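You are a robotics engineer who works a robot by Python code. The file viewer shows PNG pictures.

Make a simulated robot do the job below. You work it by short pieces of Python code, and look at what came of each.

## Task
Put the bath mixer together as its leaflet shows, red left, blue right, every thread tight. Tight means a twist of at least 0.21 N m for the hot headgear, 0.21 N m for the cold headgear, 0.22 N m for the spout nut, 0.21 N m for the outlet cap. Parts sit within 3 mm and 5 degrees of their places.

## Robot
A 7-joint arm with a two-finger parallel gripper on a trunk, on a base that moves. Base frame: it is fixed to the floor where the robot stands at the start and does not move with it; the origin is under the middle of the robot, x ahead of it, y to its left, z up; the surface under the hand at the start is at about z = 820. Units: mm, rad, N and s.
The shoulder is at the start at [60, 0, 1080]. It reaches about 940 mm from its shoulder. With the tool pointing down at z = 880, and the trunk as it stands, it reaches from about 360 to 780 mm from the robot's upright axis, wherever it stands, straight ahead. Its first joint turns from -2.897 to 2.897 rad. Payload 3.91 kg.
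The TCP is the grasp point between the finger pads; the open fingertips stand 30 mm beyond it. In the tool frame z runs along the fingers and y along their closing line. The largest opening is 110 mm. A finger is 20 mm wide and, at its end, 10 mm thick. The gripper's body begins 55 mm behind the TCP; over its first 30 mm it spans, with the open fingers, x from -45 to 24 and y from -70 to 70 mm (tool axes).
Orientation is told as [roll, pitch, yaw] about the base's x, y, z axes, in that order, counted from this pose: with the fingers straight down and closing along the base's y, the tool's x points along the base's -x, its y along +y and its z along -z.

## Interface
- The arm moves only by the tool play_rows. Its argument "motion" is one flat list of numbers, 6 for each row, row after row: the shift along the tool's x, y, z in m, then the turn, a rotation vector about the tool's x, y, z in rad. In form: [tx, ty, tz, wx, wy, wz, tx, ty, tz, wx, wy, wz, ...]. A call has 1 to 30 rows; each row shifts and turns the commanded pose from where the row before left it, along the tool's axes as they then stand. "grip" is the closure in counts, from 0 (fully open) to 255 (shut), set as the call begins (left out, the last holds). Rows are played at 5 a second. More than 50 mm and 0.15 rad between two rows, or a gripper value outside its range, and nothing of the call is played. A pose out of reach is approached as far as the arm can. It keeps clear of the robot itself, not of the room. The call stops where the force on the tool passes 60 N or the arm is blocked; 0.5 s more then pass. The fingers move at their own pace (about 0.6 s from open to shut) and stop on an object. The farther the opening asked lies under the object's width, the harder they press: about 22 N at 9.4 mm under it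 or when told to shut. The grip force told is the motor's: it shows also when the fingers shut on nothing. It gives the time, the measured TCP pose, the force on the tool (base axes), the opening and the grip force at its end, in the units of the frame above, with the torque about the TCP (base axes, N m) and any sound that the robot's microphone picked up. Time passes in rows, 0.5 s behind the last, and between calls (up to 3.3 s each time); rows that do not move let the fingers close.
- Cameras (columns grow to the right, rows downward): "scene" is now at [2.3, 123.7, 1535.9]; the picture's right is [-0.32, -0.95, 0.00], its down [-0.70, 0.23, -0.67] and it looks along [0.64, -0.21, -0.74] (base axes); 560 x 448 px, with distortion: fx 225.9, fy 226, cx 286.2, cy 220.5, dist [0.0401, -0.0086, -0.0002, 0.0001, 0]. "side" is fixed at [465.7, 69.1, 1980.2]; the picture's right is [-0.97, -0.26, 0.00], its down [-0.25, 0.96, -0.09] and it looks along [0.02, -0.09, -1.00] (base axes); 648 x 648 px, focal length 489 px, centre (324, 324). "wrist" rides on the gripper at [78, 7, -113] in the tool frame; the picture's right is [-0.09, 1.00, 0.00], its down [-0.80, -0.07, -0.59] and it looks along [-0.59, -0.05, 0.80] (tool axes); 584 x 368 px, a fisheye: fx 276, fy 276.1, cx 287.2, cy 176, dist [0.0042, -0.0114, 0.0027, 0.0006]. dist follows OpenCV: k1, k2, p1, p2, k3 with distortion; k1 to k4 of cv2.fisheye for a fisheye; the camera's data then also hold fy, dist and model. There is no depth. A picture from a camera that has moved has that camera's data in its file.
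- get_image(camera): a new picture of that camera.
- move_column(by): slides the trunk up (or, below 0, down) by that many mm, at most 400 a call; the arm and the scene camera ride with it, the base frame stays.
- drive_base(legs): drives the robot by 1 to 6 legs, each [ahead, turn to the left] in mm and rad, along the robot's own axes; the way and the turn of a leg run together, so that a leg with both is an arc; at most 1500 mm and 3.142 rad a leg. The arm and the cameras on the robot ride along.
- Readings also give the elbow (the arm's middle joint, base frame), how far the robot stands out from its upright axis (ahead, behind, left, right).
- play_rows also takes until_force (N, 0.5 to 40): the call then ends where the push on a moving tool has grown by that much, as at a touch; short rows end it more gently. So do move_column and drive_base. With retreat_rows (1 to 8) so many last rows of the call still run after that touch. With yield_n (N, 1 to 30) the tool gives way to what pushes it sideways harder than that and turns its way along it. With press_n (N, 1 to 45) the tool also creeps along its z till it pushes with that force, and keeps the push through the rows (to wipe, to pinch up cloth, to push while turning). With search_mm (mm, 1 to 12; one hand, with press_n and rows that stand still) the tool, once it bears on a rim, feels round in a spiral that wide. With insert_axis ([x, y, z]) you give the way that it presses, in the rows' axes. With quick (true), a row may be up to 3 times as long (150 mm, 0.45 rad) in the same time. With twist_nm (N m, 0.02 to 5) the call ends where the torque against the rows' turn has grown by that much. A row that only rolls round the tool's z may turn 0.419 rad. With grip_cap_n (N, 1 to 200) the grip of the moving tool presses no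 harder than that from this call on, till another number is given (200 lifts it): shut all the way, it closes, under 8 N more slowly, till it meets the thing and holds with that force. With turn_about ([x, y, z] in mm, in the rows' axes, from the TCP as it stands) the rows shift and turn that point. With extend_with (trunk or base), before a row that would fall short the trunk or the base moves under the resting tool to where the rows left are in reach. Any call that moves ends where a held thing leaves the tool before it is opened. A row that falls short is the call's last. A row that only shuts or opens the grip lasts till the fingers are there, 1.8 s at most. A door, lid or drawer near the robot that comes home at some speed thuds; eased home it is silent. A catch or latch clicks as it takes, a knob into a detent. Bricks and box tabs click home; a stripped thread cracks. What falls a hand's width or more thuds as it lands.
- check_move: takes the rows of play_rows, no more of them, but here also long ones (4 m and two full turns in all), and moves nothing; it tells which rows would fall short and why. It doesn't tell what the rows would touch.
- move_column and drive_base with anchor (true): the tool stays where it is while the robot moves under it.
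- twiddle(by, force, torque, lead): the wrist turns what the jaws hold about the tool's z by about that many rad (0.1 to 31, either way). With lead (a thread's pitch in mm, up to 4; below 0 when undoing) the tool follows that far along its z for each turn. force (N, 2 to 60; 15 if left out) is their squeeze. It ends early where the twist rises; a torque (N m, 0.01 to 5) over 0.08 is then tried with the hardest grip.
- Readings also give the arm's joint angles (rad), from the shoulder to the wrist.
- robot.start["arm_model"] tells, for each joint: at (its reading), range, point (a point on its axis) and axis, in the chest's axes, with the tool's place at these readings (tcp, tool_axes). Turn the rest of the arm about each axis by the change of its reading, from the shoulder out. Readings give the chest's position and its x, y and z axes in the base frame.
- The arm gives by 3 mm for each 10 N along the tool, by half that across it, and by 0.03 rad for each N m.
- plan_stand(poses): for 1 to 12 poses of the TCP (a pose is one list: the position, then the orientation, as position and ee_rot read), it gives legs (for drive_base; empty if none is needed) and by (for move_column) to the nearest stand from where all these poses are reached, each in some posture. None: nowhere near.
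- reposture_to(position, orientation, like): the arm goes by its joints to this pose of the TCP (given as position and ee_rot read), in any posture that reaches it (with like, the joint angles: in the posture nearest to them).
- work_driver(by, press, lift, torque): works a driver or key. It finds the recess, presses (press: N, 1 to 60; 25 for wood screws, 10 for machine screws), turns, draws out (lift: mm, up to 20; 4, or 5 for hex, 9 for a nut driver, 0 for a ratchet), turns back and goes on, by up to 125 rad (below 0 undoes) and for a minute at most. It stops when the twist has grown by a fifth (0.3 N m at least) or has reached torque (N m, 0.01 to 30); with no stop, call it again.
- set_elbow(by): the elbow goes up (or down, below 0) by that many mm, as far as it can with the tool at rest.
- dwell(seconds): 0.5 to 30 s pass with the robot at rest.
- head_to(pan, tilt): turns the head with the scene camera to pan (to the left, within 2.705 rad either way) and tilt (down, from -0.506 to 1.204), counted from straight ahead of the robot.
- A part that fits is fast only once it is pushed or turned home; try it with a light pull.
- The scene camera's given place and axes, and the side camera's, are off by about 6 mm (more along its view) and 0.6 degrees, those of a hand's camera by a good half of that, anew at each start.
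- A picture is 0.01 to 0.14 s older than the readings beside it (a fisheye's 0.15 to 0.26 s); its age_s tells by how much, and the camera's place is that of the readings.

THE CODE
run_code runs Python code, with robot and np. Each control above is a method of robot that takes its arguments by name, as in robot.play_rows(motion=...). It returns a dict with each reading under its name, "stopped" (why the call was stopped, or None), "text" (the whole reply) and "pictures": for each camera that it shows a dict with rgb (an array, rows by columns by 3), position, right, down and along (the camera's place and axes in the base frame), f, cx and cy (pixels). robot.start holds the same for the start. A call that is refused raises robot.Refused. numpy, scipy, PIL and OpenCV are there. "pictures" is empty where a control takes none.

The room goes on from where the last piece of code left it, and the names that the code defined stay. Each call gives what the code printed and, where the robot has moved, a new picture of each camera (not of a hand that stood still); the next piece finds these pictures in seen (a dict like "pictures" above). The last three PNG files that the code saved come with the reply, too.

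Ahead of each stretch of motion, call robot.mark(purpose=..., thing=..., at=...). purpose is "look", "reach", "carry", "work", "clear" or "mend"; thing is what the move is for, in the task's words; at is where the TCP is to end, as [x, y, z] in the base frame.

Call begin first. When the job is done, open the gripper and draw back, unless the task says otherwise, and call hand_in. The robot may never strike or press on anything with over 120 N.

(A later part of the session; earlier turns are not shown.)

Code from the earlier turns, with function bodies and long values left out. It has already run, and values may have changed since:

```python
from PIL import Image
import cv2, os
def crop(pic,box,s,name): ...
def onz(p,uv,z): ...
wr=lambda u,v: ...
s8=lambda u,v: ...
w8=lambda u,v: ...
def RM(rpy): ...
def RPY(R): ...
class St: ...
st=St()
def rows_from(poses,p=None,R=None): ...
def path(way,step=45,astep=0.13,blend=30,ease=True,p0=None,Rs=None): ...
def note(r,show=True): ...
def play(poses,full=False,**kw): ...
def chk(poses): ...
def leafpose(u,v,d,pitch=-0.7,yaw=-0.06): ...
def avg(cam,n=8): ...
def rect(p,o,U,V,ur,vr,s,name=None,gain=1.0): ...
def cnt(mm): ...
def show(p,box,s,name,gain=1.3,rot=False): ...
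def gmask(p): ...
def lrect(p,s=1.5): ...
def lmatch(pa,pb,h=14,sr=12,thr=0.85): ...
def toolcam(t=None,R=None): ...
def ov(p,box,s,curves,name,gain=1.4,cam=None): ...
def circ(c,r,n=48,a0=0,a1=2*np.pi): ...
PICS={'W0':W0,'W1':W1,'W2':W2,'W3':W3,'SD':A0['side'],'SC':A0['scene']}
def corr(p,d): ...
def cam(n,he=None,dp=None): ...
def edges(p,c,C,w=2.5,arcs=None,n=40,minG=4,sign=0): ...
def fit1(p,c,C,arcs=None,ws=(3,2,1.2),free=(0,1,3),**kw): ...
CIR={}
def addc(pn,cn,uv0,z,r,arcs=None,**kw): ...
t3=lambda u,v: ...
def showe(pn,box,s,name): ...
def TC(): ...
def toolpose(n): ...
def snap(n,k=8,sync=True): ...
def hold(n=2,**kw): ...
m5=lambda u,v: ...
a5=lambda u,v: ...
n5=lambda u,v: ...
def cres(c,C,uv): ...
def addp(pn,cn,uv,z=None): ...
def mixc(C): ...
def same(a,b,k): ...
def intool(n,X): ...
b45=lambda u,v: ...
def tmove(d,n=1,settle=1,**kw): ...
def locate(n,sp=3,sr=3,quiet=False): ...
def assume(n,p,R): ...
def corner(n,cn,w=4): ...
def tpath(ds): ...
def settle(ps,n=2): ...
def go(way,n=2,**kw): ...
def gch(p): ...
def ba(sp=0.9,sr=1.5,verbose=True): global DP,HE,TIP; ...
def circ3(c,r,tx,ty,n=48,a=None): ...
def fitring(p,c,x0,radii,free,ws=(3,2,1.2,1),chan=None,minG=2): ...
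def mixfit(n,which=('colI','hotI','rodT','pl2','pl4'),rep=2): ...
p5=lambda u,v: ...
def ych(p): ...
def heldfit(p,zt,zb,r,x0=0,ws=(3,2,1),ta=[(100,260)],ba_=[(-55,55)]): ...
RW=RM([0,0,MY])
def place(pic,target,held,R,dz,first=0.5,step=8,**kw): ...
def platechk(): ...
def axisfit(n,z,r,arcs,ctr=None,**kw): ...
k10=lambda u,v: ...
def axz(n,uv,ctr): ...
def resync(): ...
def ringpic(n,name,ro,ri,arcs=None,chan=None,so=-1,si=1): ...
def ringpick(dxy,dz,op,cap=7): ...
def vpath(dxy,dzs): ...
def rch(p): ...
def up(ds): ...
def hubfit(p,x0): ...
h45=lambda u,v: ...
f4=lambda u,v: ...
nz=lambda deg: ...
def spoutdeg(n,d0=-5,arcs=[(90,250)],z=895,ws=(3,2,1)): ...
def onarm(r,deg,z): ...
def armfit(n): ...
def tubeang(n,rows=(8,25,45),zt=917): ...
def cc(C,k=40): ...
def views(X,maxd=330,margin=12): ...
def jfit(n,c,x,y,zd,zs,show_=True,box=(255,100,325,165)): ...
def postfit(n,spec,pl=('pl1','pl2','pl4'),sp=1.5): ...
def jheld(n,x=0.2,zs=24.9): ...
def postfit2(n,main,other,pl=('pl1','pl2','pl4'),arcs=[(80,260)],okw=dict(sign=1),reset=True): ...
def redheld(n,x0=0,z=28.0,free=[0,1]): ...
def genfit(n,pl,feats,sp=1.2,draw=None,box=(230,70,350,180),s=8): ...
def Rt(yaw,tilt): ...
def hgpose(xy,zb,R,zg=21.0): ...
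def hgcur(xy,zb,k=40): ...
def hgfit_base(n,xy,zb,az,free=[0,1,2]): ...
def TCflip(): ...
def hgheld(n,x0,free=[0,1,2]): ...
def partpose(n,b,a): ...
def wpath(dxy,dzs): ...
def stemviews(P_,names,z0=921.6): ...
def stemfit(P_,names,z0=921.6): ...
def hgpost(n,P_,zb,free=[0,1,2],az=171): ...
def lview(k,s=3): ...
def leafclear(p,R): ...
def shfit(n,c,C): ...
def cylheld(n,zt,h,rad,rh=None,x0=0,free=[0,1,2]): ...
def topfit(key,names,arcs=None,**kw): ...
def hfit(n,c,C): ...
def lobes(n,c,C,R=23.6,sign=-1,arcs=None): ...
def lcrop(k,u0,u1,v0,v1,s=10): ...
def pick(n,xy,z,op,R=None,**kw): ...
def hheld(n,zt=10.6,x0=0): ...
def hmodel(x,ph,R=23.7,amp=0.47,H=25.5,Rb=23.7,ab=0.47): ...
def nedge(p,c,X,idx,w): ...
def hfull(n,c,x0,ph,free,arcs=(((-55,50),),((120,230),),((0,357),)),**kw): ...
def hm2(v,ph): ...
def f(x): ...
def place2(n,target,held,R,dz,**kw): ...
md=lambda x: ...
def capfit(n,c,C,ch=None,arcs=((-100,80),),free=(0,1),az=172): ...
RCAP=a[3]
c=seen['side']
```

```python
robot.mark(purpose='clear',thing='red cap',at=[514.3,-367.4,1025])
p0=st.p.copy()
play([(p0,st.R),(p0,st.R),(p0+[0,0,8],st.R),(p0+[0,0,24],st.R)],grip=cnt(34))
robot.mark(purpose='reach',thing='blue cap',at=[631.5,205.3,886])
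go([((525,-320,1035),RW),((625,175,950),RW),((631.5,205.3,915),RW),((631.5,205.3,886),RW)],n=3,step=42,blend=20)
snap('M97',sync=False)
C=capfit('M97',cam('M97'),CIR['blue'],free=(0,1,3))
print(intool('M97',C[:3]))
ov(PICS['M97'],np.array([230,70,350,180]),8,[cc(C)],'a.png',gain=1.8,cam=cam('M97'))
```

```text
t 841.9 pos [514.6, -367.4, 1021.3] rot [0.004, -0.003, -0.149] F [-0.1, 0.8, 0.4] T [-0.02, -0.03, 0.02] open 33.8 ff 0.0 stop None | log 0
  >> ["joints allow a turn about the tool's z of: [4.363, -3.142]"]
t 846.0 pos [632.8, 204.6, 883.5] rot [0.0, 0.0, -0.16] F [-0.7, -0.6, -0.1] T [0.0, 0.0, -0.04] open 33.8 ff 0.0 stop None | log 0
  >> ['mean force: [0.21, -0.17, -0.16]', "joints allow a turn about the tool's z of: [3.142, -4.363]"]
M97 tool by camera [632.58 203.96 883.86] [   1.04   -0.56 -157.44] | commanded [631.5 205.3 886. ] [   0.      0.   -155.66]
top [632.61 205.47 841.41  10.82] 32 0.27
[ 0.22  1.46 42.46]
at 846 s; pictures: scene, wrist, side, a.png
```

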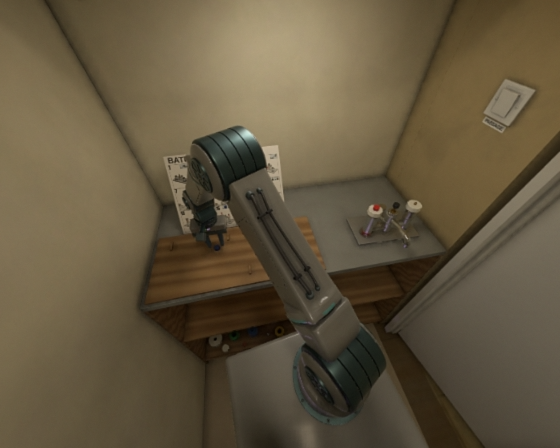

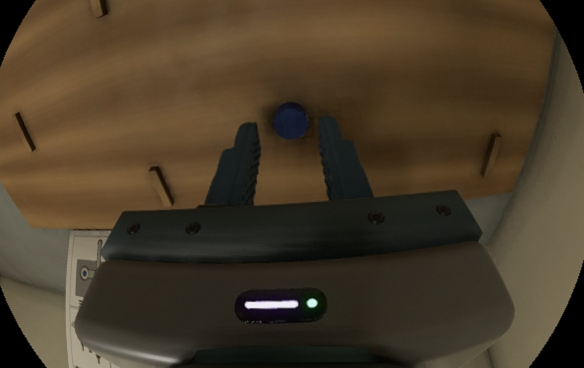

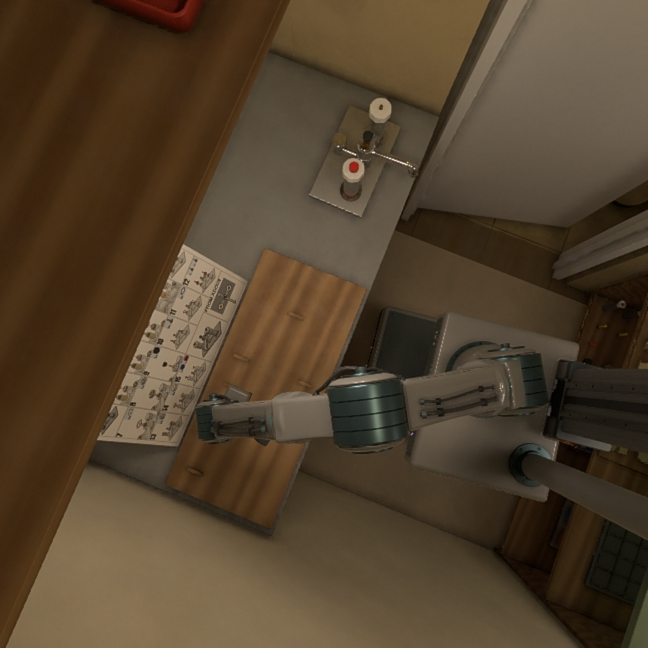

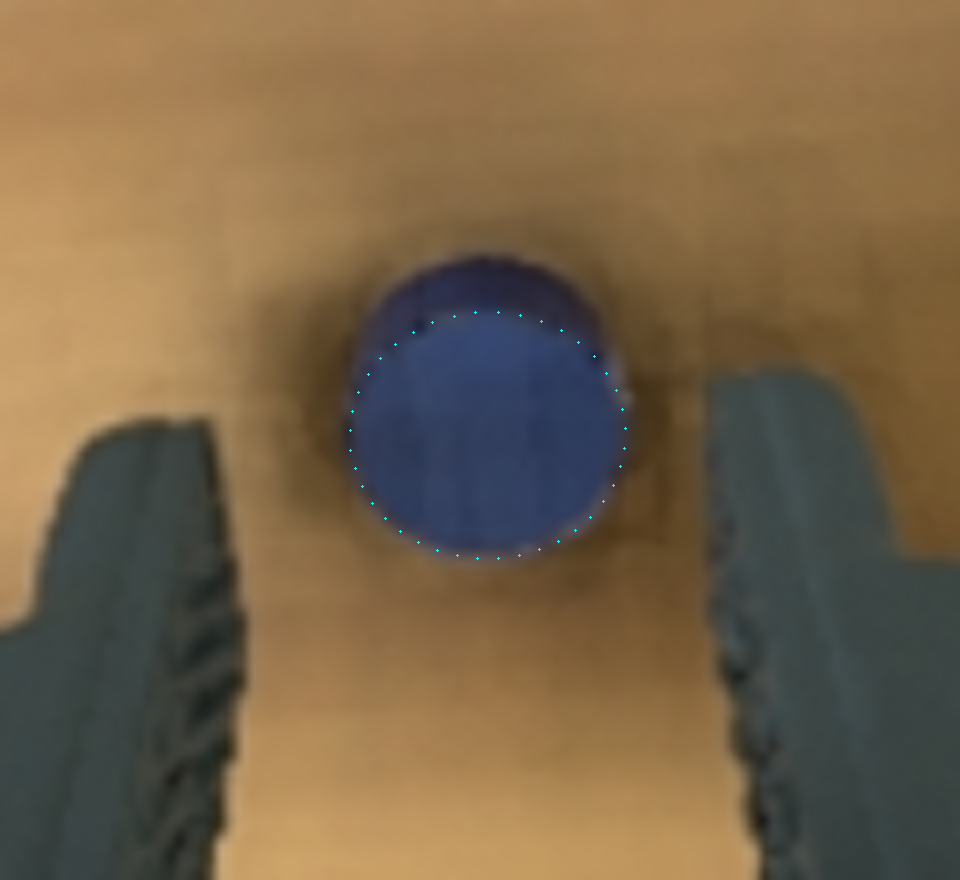

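```python
st.p,st.R=toolpose('M97')
q=np.r_[C[:2],863.0]
d=q-st.p
Rq=RW
play([(st.p+d*np.array([0.7,0.7,0.35]),Rq),(st.p+d*np.array([1,1,0.7]),Rq),(st.p+d*np.array([1,1,0.9]),Rq),(q,Rq)],until_force=5)
r=hold(4,grip=255)
snap('M98',sync=False)
t,a,cur=cylheld('M98',21.4,11.6,RCAP)
t,a,cur=cylheld('M98',t[2],11.6,RCAP,x0=t[0],free=[0,1])
print(841.4, toolpose('M98')[0][2]-841.4)
```

```text
t 847.4 pos [634.2, 206.0, 863.3] rot [0.0, -0.001, -0.16] F [-0.8, 0.1, 0.3] T [0.01, 0.0, -0.01] open 33.8 ff 0.0 stop None | log 0
  >> ["joints allow a turn about the tool's z of: [3.142, -4.363]"]
t 848.5 pos [634.3, 206.2, 863.1] rot [0.0, -0.001, -0.16] F [0.1, -0.1, 1.6] T [0.0, -0.04, 0.02] open 21.0 ff 21.5 stop None | log 0
  >> ['mean force: [0.02, 0.07, -0.06]', "joints allow a turn about the tool's z of: [3.142, -4.363]"]
M98 tool by camera [635.37 205.75 862.94] [   2.73   -0.44 -158.7 ] | commanded [632.61 205.47 863.  ] [   0.      0.   -155.66]
top [ 2.31 -0.03 22.44] axis*1000 [    0.     0. -1000.] 0.34 [25, 13]
top [ 2.32 -0.04 22.44] axis*1000 [    0.     0. -1000.] 0.36 [25, 13]
841.4 21.543511134455343
at 849 s; pictures: scene, wrist, side
```

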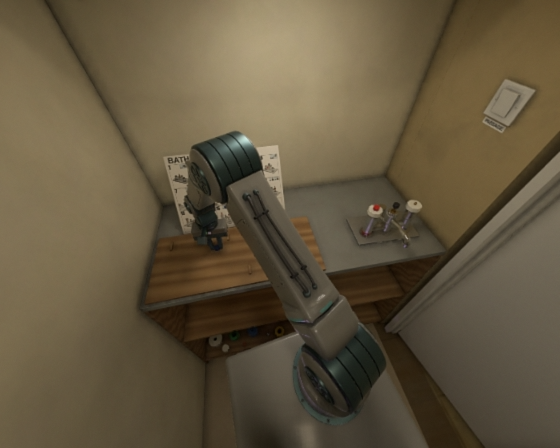

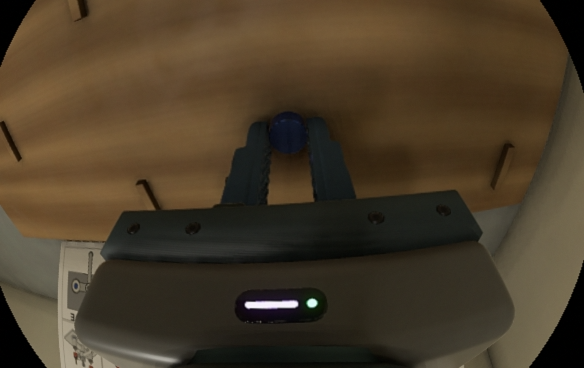

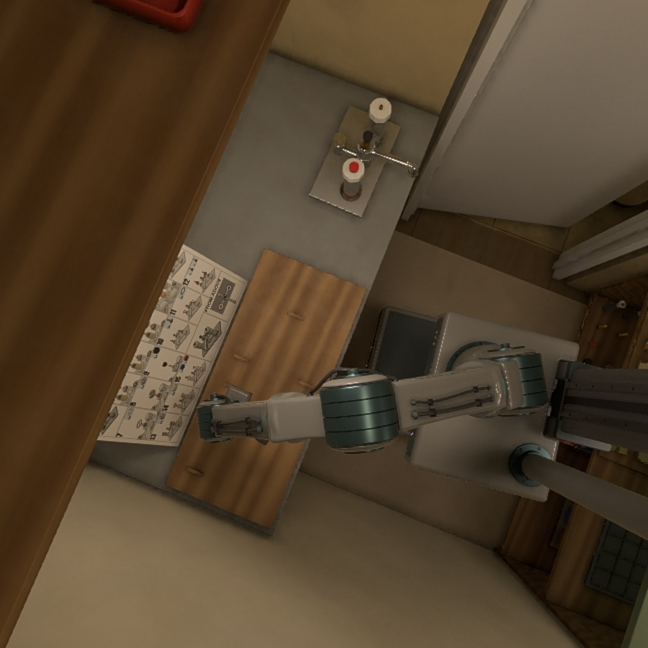

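```python
held=np.array([2.4,-0.04,33.8])
q=np.array(CIR['cspT'][:3])+[0,0,12]-RW@held
print(q)
robot.mark(purpose='carry',thing='blue cap to the cold spindle',at=[float(v) for v in q-[0,0,9]])
st.p,st.R=st.mp.copy(),st.mR.copy()
way=[((634,204,925),RW),((530,-300,1042),RW),((q[0]+1,q[1]+6,1042),RW),(q,RW)]
ps=path(way,step=42,blend=20)
print(len(ps)); print(np.array([p for p,_ in ps]).round(0)[-9:])
play(settle(ps,3))
snap('M99',sync=False)
genfit('M99',('pl1','pl3','pl2'),dict(knobT=dict()),draw=['cspT','knobT','chdT'],box=(230,60,420,190),s=6)
print(intool('M99',CIR['cspT'][:3]))
t,a,cur=cylheld('M99',22,11.6,RCAP,x0=2.4)
```

```text
[ 492.59 -516.88 1018.45]
21
[[ 544. -234. 1027.]
 [ 536. -273. 1036.]
 [ 528. -312. 1042.]
 [ 521. -353. 1042.]
 [ 514. -393. 1042.]
 [ 507. -433. 1042.]
 [ 500. -473. 1042.]
 [ 493. -512. 1034.]
 [ 493. -517. 1018.]]
t 853.6 pos [493.6, -518.4, 1019.3] rot [-0.005, 0.005, -0.153] F [-0.2, -0.5, -0.2] T [-0.02, 0.01, 0.01] open 20.6 ff 22.5 stop None | log 0
  >> ['mean force: [0.14, 0.06, -0.24]', "joints allow a turn about the tool's z of: [4.363, -2.443]"]
M99 tool by camera [ 493.75 -519.49 1020.34] [  -5.69    5.41 -149.83] | commanded [ 492.59 -516.88 1018.45] [   0.      0.   -155.66]
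  knobT [-0.01  0.01] 54 0.17
M99 dp [ 0.59 -0.15 -0.44  0.82  2.52 -0.  ] cost 8.7 tool [ 493.5  -518.47 1020.54] [  -3.59    6.05 -148.34] cmd [ 492.59 -516.88 1018.45] [   0.      0.   -155.66]
  corners [('pl1', array([-0.3,  1.1])), ('pl3', array([-0.5, -0.1])), ('pl2', array([-0. ,  0.1]))]
[ 3.25  1.59 47.91]
top [ 1.39 -0.12 24.75] axis*1000 [    0.     0. -1000.] 0.19 [25, 12]
at 854 s; pictures: scene, wrist, side, a.png
```

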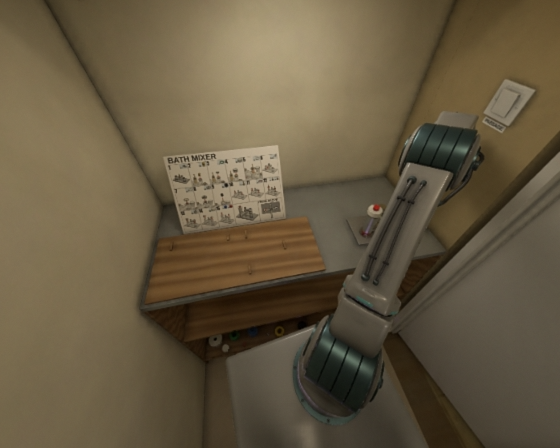

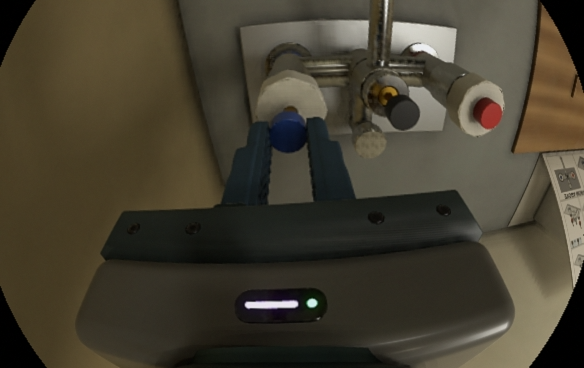

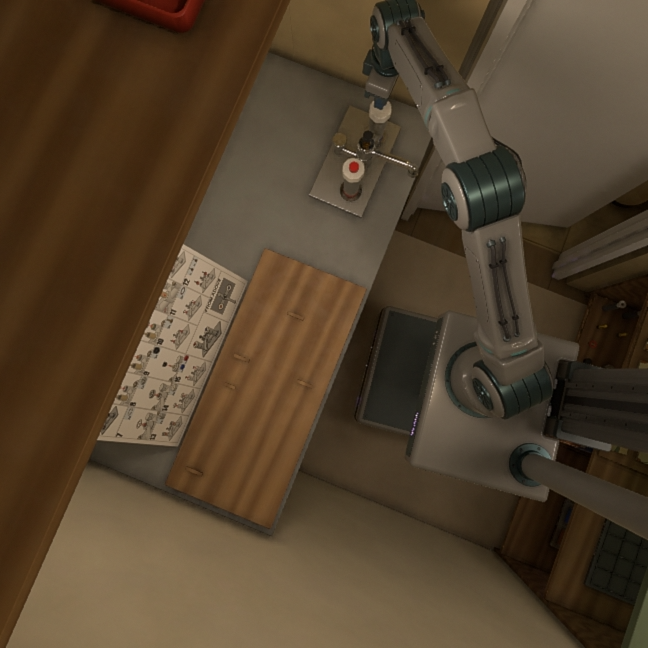

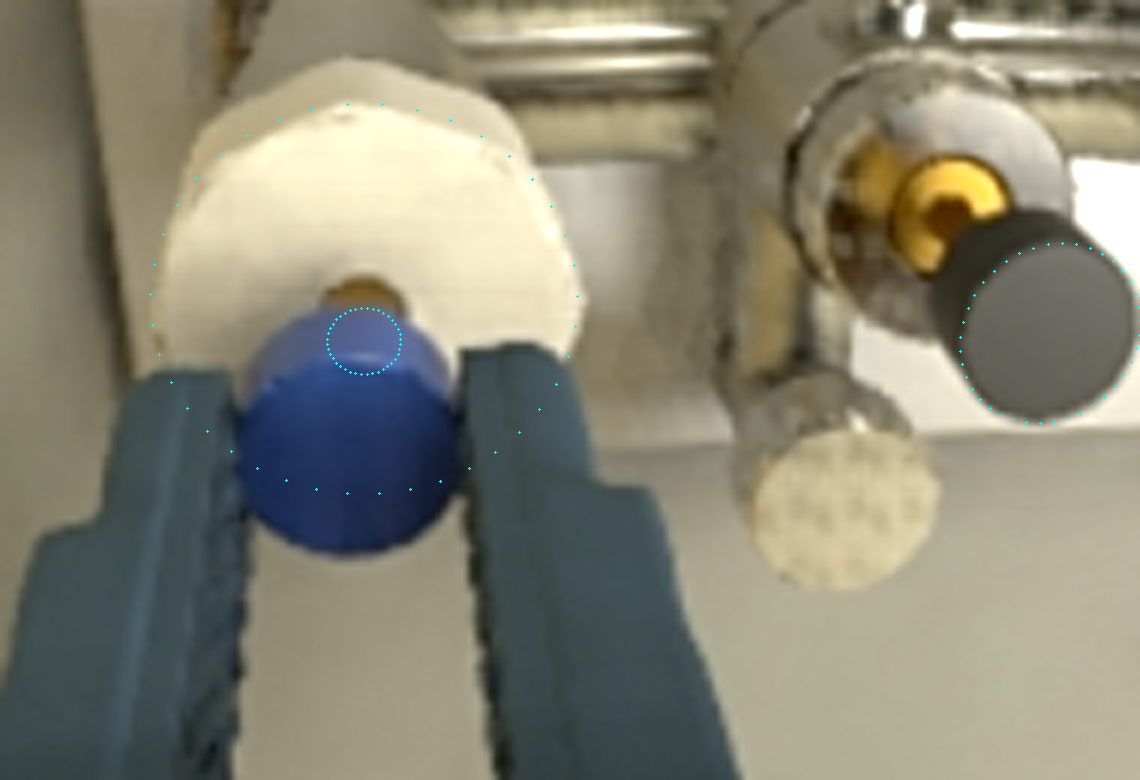

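```python
Cr=np.array([514.13,-368.24,976,10.8])
a,uv,m=fit1(PICS['M99'],cam('M99'),Cr,None,ws=(4,3,1.5,1),free=(0,2,3)); print(a,len(uv),m)
a2,uv,m=fit1(PICS['M99'],cam('M99'),a,None,ws=(1.5,1),free=(0,1,2)); print(a2,len(uv),m)
CIR['redT']=a
ov(PICS['M99'],np.array([430,65,520,145]),10,[cc(a),cc(a-[0,0,11.6,0]),cc(CIR['hhdT'])],'a.png',gain=1.5,cam=cam('M99'))
t,ax,cur=cylheld('M99',22,11.6,RCAP,x0=2.4)
t2,ax2,cur2=cylheld('M99',22,11.6,RCAP,x0=2.4,free=[0,1,2,4])
ov(PICS['M99'],np.array([255,95,325,165]),14,cur,'b.png',gain=2,cam=TC() if callable(TC) else TC)
```

```text
[ 513.73 -368.24  976.98   10.73] 37 0.17753875916712847
[ 513.77 -368.17  976.89   10.73] 37 0.1775381470766705
top [ 1.39 -0.12 24.75] axis*1000 [    0.     0. -1000.] 0.19 [25, 12]
top [ 1.16 -0.18 24.66] axis*1000 [ -48.44    0.   -998.83] 0.16 [25, 12]
at 854 s; pictures: a.png, b.png
```

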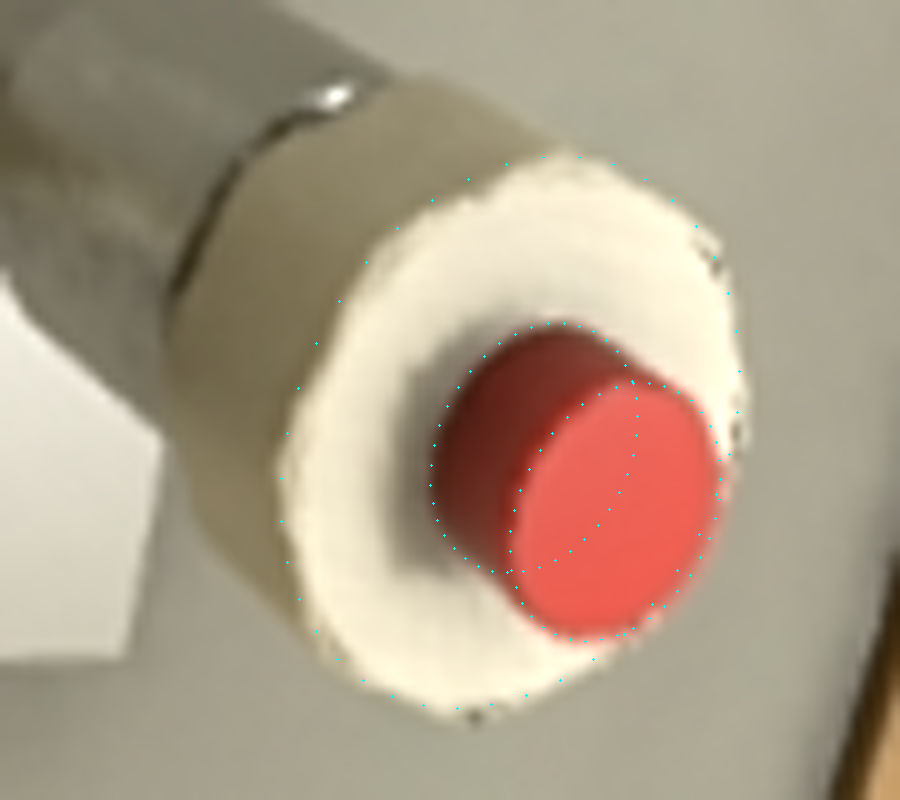

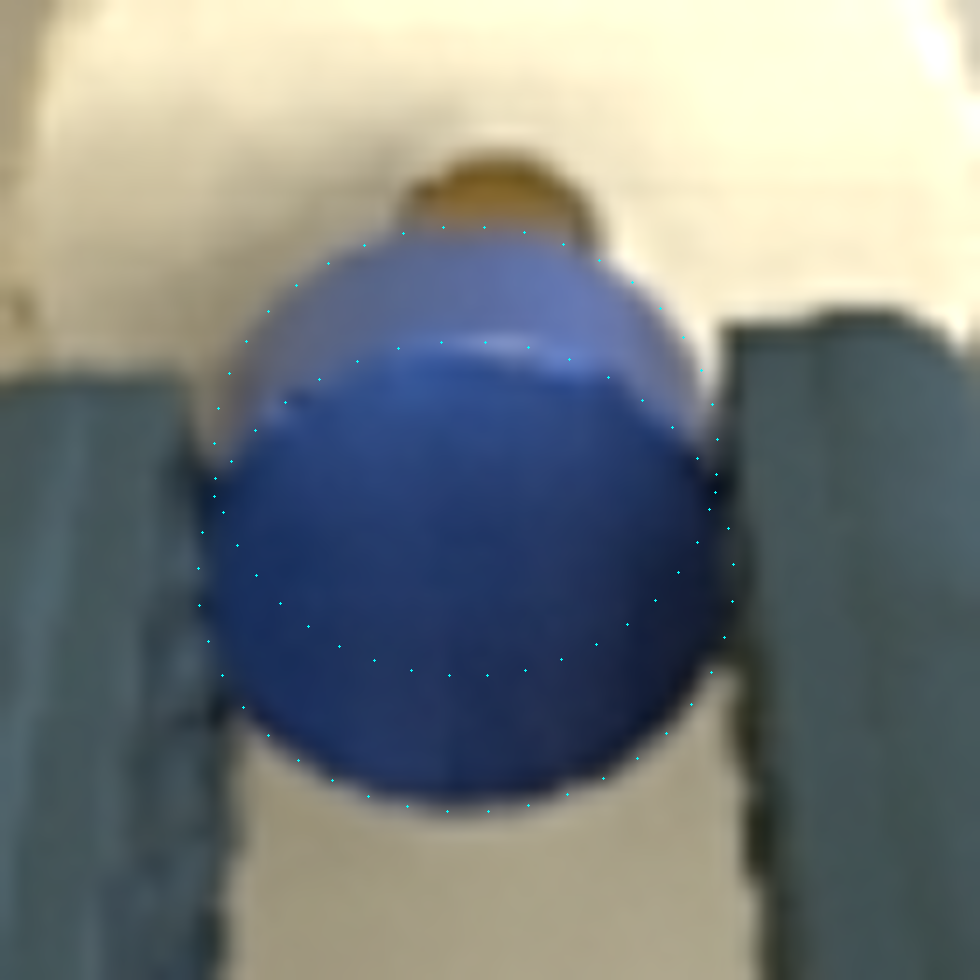

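```python
held=np.array([2.45,-0.06,34.4])
place2('M99',CIR['cspT'],held,RW,3.0)
snap('M100',sync=False)
genfit('M100',('pl1','pl3','pl2'),dict(knobT=dict(),redT=dict()),draw=['cspT','knobT','chdT'],box=(230,60,420,190),s=6)
print(intool('M100',CIR['cspT'][:3]))
t,a,cur=cylheld('M100',22,11.6,RCAP,x0=2.4)
print('x at 22.85', 78+(t[0]-78)*(22.85+113)/(t[2]+113))
```

```text
t 854.7 pos [492.6, -516.2, 1010.3] rot [0.003, 0.001, -0.154] F [-0.3, -0.4, 0.1] T [-0.02, -0.01, 0.0] open 20.6 ff 21.7 stop None | log 0
  >> ['mean force: [0.18, -0.65, -0.09]', "joints allow a turn about the tool's z of: [4.363, -2.618]"]
M100 tool by camera [ 494.58 -515.49 1009.25] [   4.21    0.56 -153.79] | commanded [ 492.64 -516.87 1010.05] [   0.      0.   -155.66]
  knobT [0.01 0.05] 54 0.27
  redT [-0.03 -0.03] 55 0.22
M100 dp [-1.8  -0.16 -1.    0.23  1.76  0.58] cost 15.7 tool [ 493.47 -516.82 1009.94] [   5.99    0.62 -153.21] cmd [ 492.64 -516.87 1010.05] [   0.      0.   -155.66]
  corners [('pl1', array([-0.2,  1.1])), ('pl3', array([-0.5, -0.2])), ('pl2', array([ 0.1, -0.2]))]
[ 3.24 -0.45 37.29]
top [ 1.33 -0.11 24.82] axis*1000 [    0.     0. -1000.] 0.2 [27, 13]
x at 22.85 2.429575440089195
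at 855 s; pictures: scene, wrist, side, a.png
```

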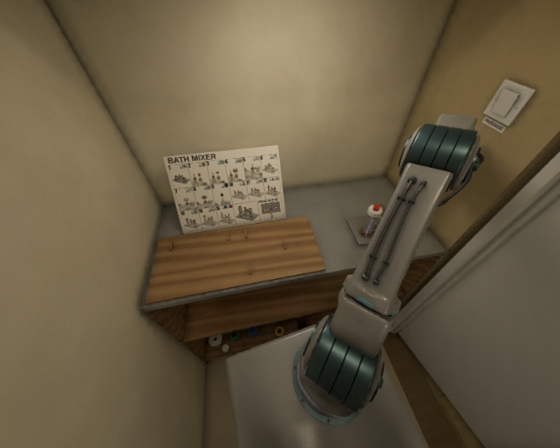

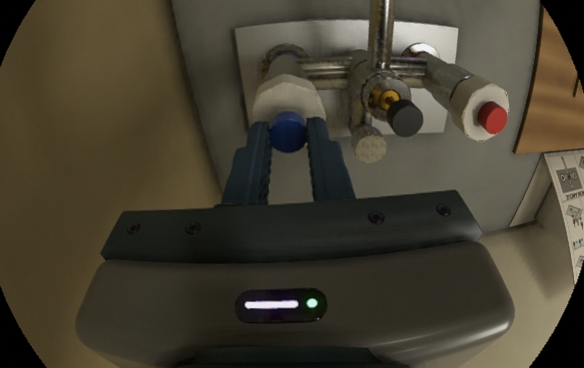

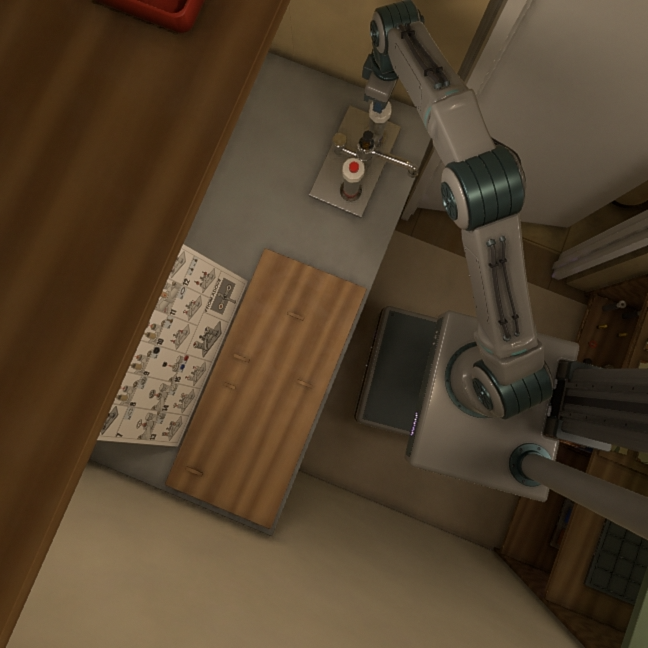

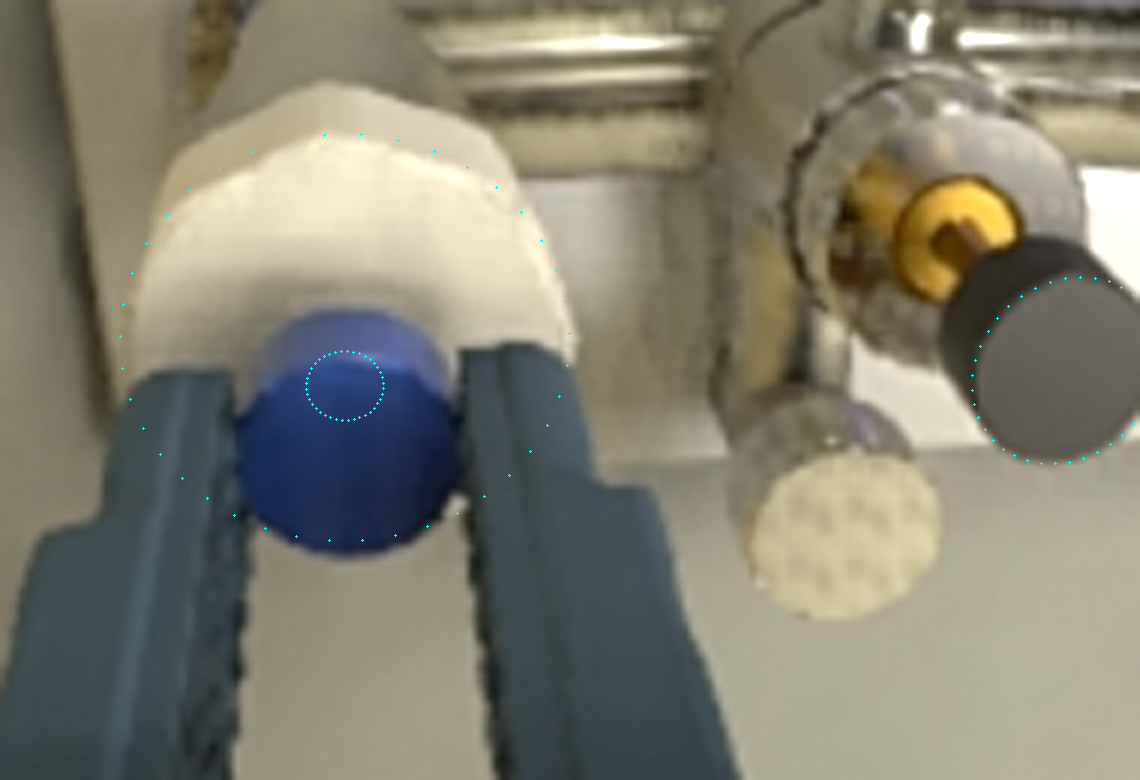

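```python
robot.mark(purpose='work',thing='blue cap onto the cold spindle',at=[492.7,-517.0,999.5])
r=play(vpath((0.65,-0.35),[0.6,1.0,1.2,1.2,1.2,1.2,1.2]),until_force=5)
if not r['stopped']:
    r=play(vpath((0,0),[1.2]*10),until_force=16,full=True)
snap('M101',sync=False)
genfit('M101',('pl1','pl3','pl2'),dict(knobT=dict(),redT=dict()),draw=['cspT','knobT','chdT'],box=(230,60,420,190),s=6)
print(intool('M101',CIR['cspT'][:3]))
t,a,cur=cylheld('M101',22,11.6,RCAP,x0=2.4)
print('x at 22.85', 78+(t[0]-78)*(22.85+113)/(t[2]+113))
```

```text
t 856.6 pos [492.9, -517.5, 1002.8] rot [0.003, 0.001, -0.154] F [0.6, 0.8, -0.4] T [-0.03, 0.01, 0.0] open 20.6 ff 21.6 stop None | log 0
  >> ["joints allow a turn about the tool's z of: [4.363, -2.618]"]
time: 858.8
position: [493.0, -516.9, 997.7]
ee_rot: [0.0, -0.003, -0.154]
ft_force: [-0.5, 0.1, 14.8]
torque: [0.05, 0.08, -0.02]
opening: 20.6
finger_force: 22.2
joint angles: [0.88, 0.806, -0.138, 1.208, 0.112, 1.133, -0.869]
elbow: [315.8, -234.8, 1316.4]
joints allow a turn about the tool's z of: [4.363, -2.618]
trunk travel left (down, up): [-525.0, 85.0]
robot x, y, heading: [67.4, 1.3, -0.006]
stands out: [478.0, 250.0, 258.0, 575.0]
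chest position: [69.3, 1.2, 1080.3]
chest axes: [[1.0, -0.0019, 0.0007], [0.0019, 1.0, -0.0009], [-0.0007, 0.0009, 1.0]]
head pan, tilt: [-0.323, 0.833]
heard: snap
M101 tool by camera [ 492.66 -516.97  997.7 ] [  -0.82   -2.1  -154.82] | commanded [ 491.94 -517.11  990.45] [   0.      0.   -155.66]
  knobT [0.03 0.09] 49 0.27
  redT [-0.03 -0.07] 55 0.15
M101 dp [-0.57  1.09 -0.7   0.13  3.39  0.12] cost 16.9 tool [ 493.07 -517.17  998.9 ] [   1.97   -2.22 -152.9 ] cmd [ 491.94 -517.11  990.45] [   0.      0.   -155.66]
  corners [('pl1', array([-0.2,  1.1])), ('pl3', array([-0.5, -0.6])), ('pl2', array([0.1, 0.2]))]
[ 2.98  0.13 26.25]
top [ 1.34 -0.18 24.88] axis*1000 [    0.     0. -1000.] 0.17 [22, 13]
x at 22.85 2.46239855618515
at 859 s; pictures: scene, wrist, side, a.png
```

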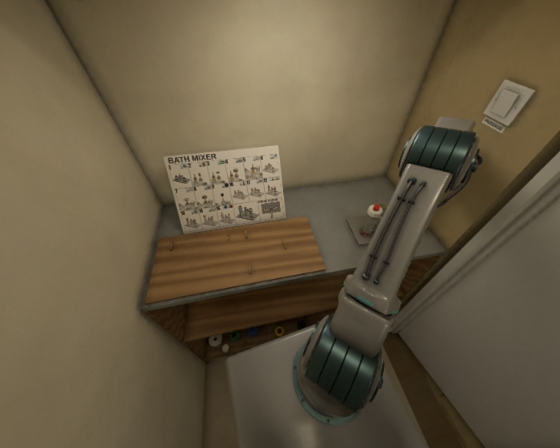

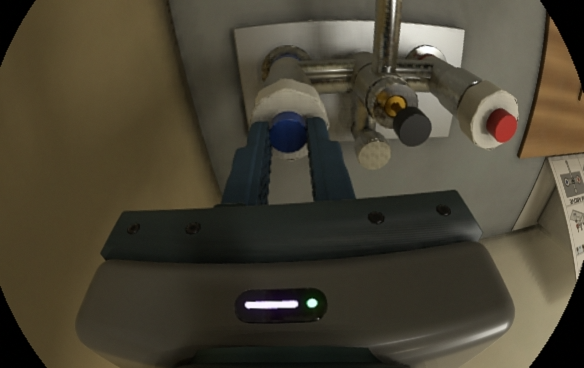

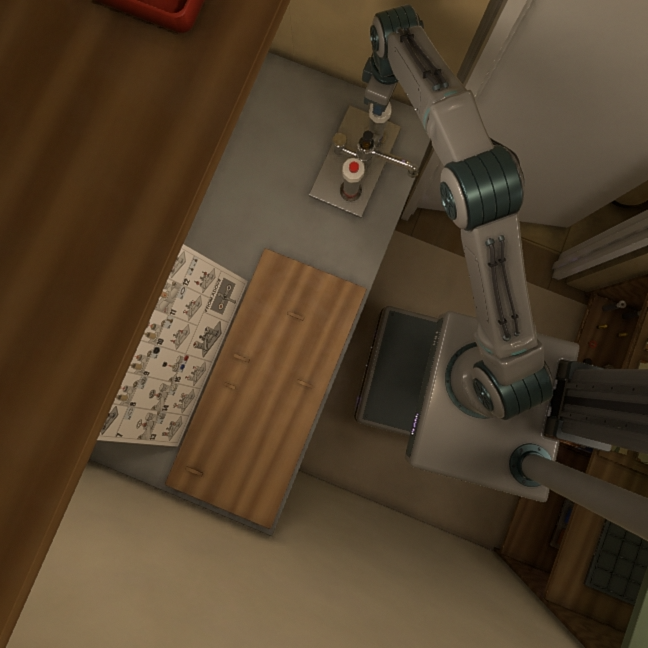

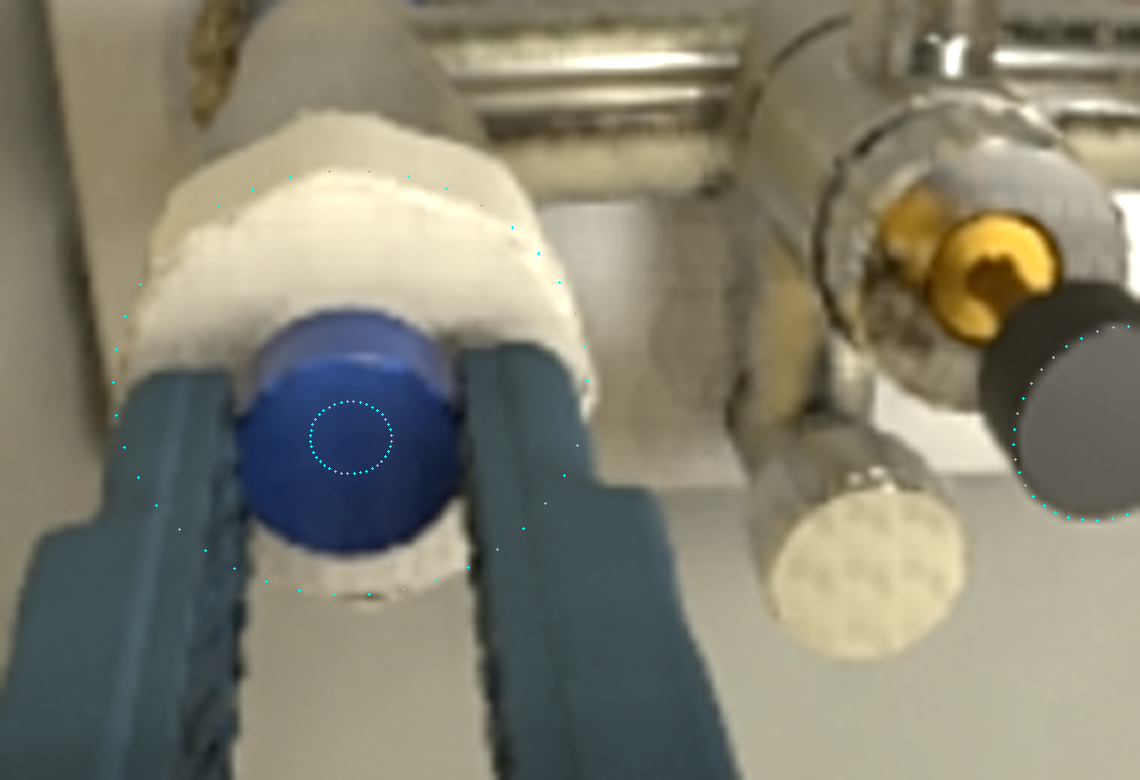

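```python
ims=[cv2.resize(PICS[k]['rgb'],None,fx=0.7,fy=0.7) for k in ('W0','W1','W2','W3','W4','G1')]
Image.fromarray(np.vstack([np.hstack(ims[:3]),np.hstack(ims[3:])])).save('a.png')
```

```text
at 859 s; pictures: a.png
```

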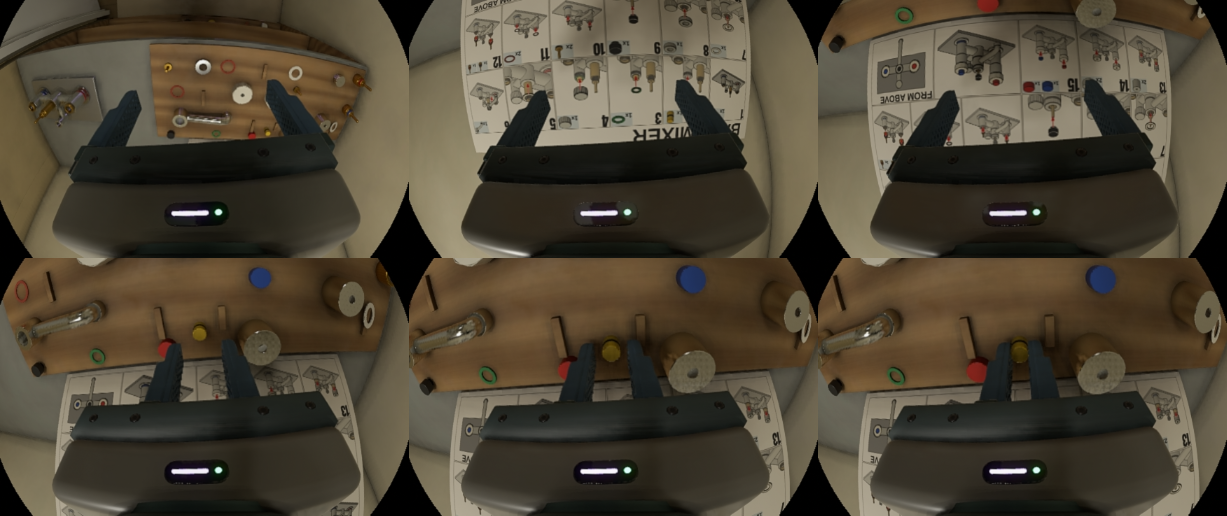

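```python
Image.fromarray(lcrop('W2',0,220,0,150,6)).save('a.png')
Image.fromarray(lcrop('W2',200,420,0,150,6)).save('b.png')
Image.fromarray(lcrop('W1',0,420,80,280,3.4)).save('c.png')
```

```text
at 859 s; pictures: a.png, b.png, c.png
```

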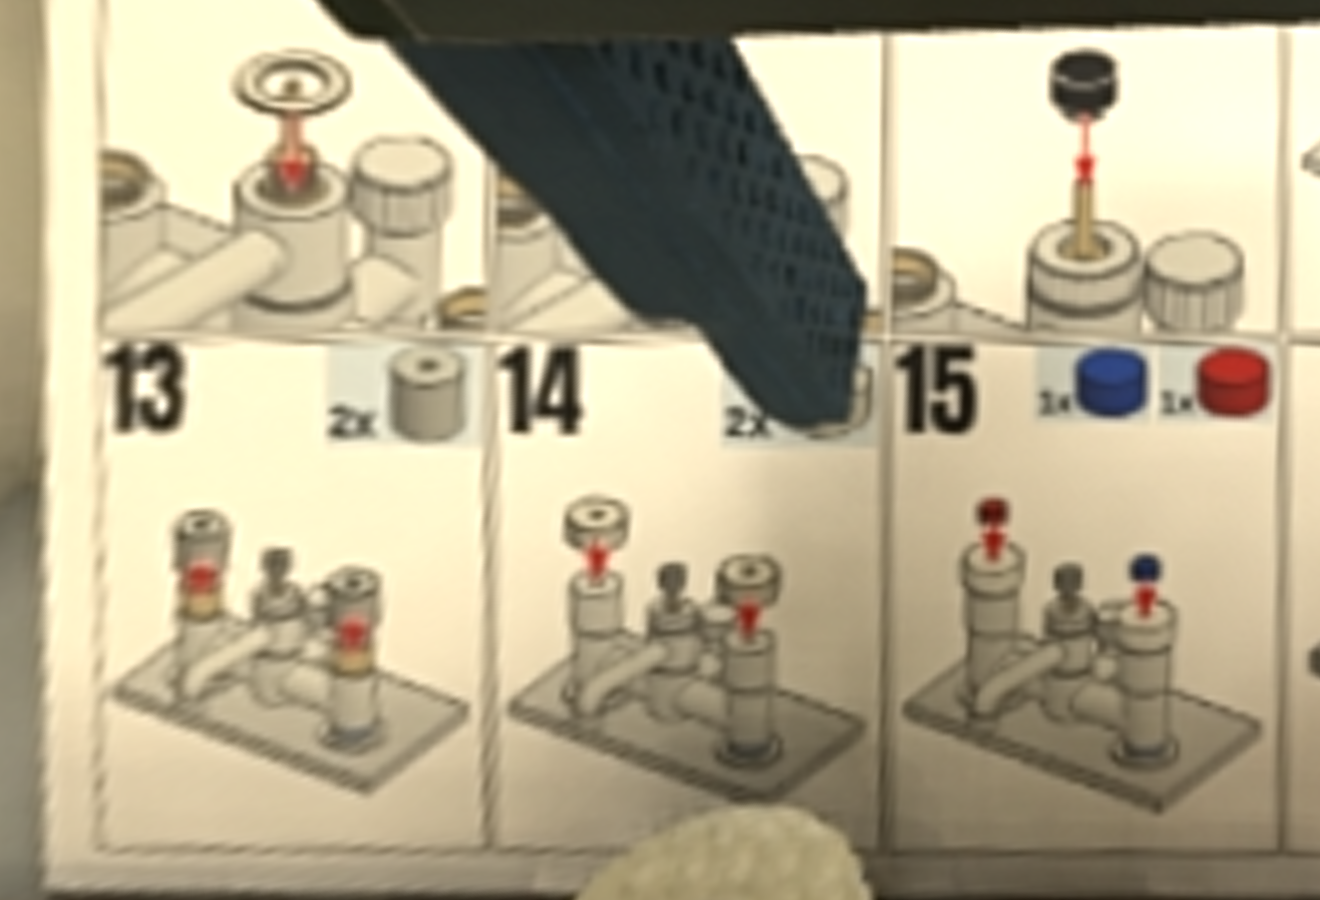

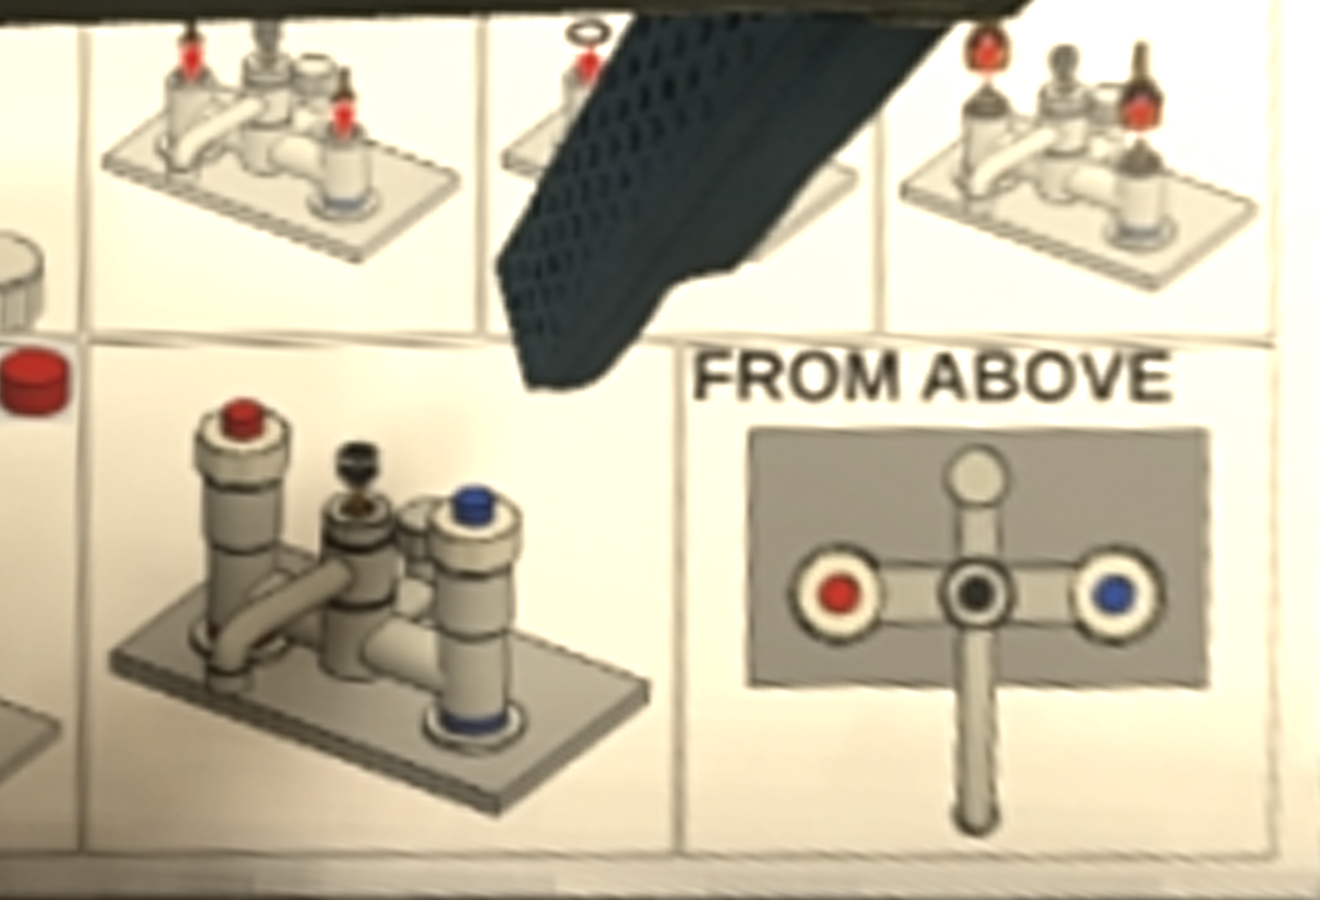

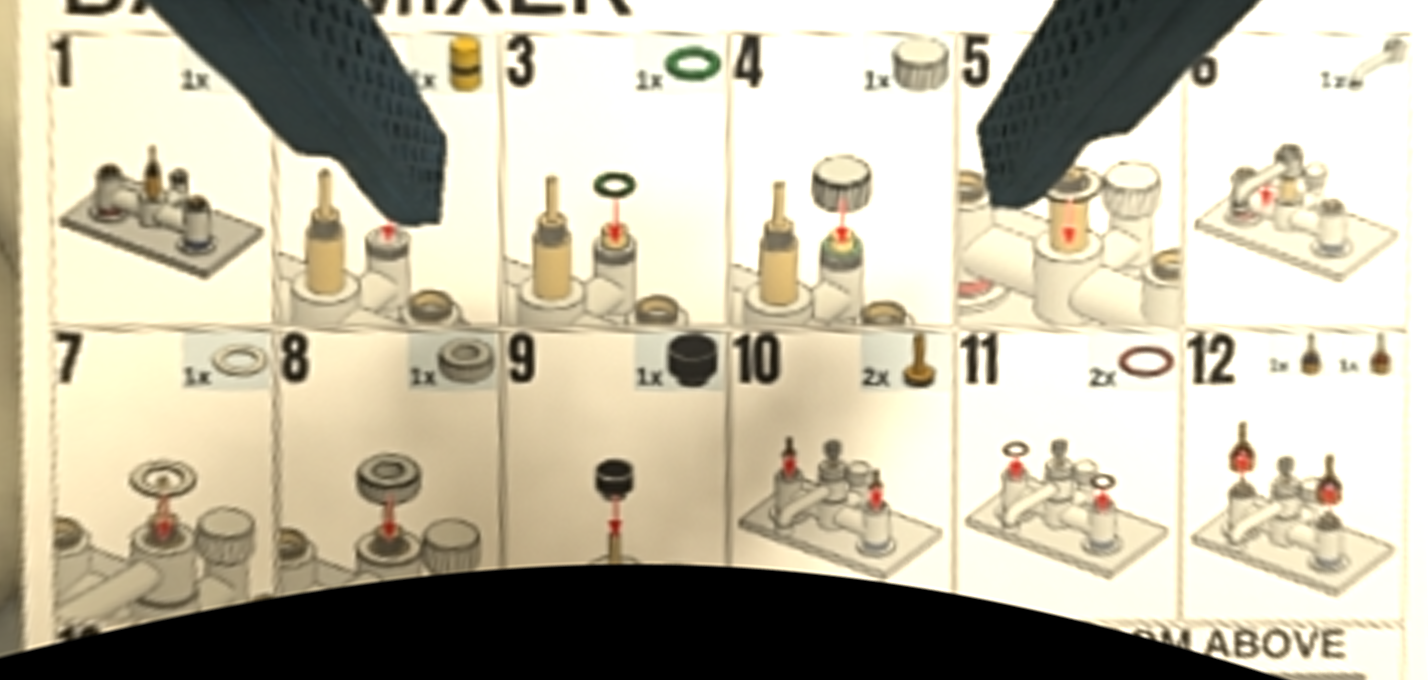

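```python
print({k:CIR[k] for k in CIR if k[:2] in('hh','ch','hs','cs','sh')})
hx,hy=514.0,-368.24
ov(PICS['M101'],np.array([405,35,535,165]),8,[cc([hx,hy,963.3,CIR['hhdT'][3]]),cc([hx,hy,937.3,19.0],20)],'a.png',gain=1.6,cam=cam('M101'))
Image.fromarray(lcrop('W2',225,300,25,90,16)).save('b.png')
```

```text
{'sh2': array([699.66, 193.22, 866.52,  20.35]), 'sh1': array([654.92, 305.41, 866.49,  20.33]), 'hhT': array([519.92, 409.33, 900.33,   3.93]), 'hhP': array([519.91, 409.33, 900.33,   0.  ]), 'hhM': array([519.96, 409.29, 862.18,  11.24]), 'hhS': array([519.9 , 409.35, 849.94,  16.34]), 'hhB': array([519.91, 409.33, 829.7 ,  16.34]), 'chT': array([623.34, 401.04, 900.33,   3.9 ]), 'chS': array([623.34, 401.04, 849.94,  16.34]), 'chP': array([623.34, 401.04, 900.33,   0.  ]), 'hspT': array([ 514.13, -368.24,  972.64,    3.9 ]), 'cspT': array([ 490.21, -516.54,  972.65,    3.9 ]), 'cshT': array([ 490.31, -516.54,  937.3 ,   20.35]), 'hshT': array([ 513.83, -368.26,  937.3 ,   20.35]), 'hhdT': array([ 514.03, -368.26,  963.3 ,   23.86]), 'chdT': array([ 490.21, -516.54,  963.5 ,   23.86])}
at 859 s; pictures: a.png, b.png
```

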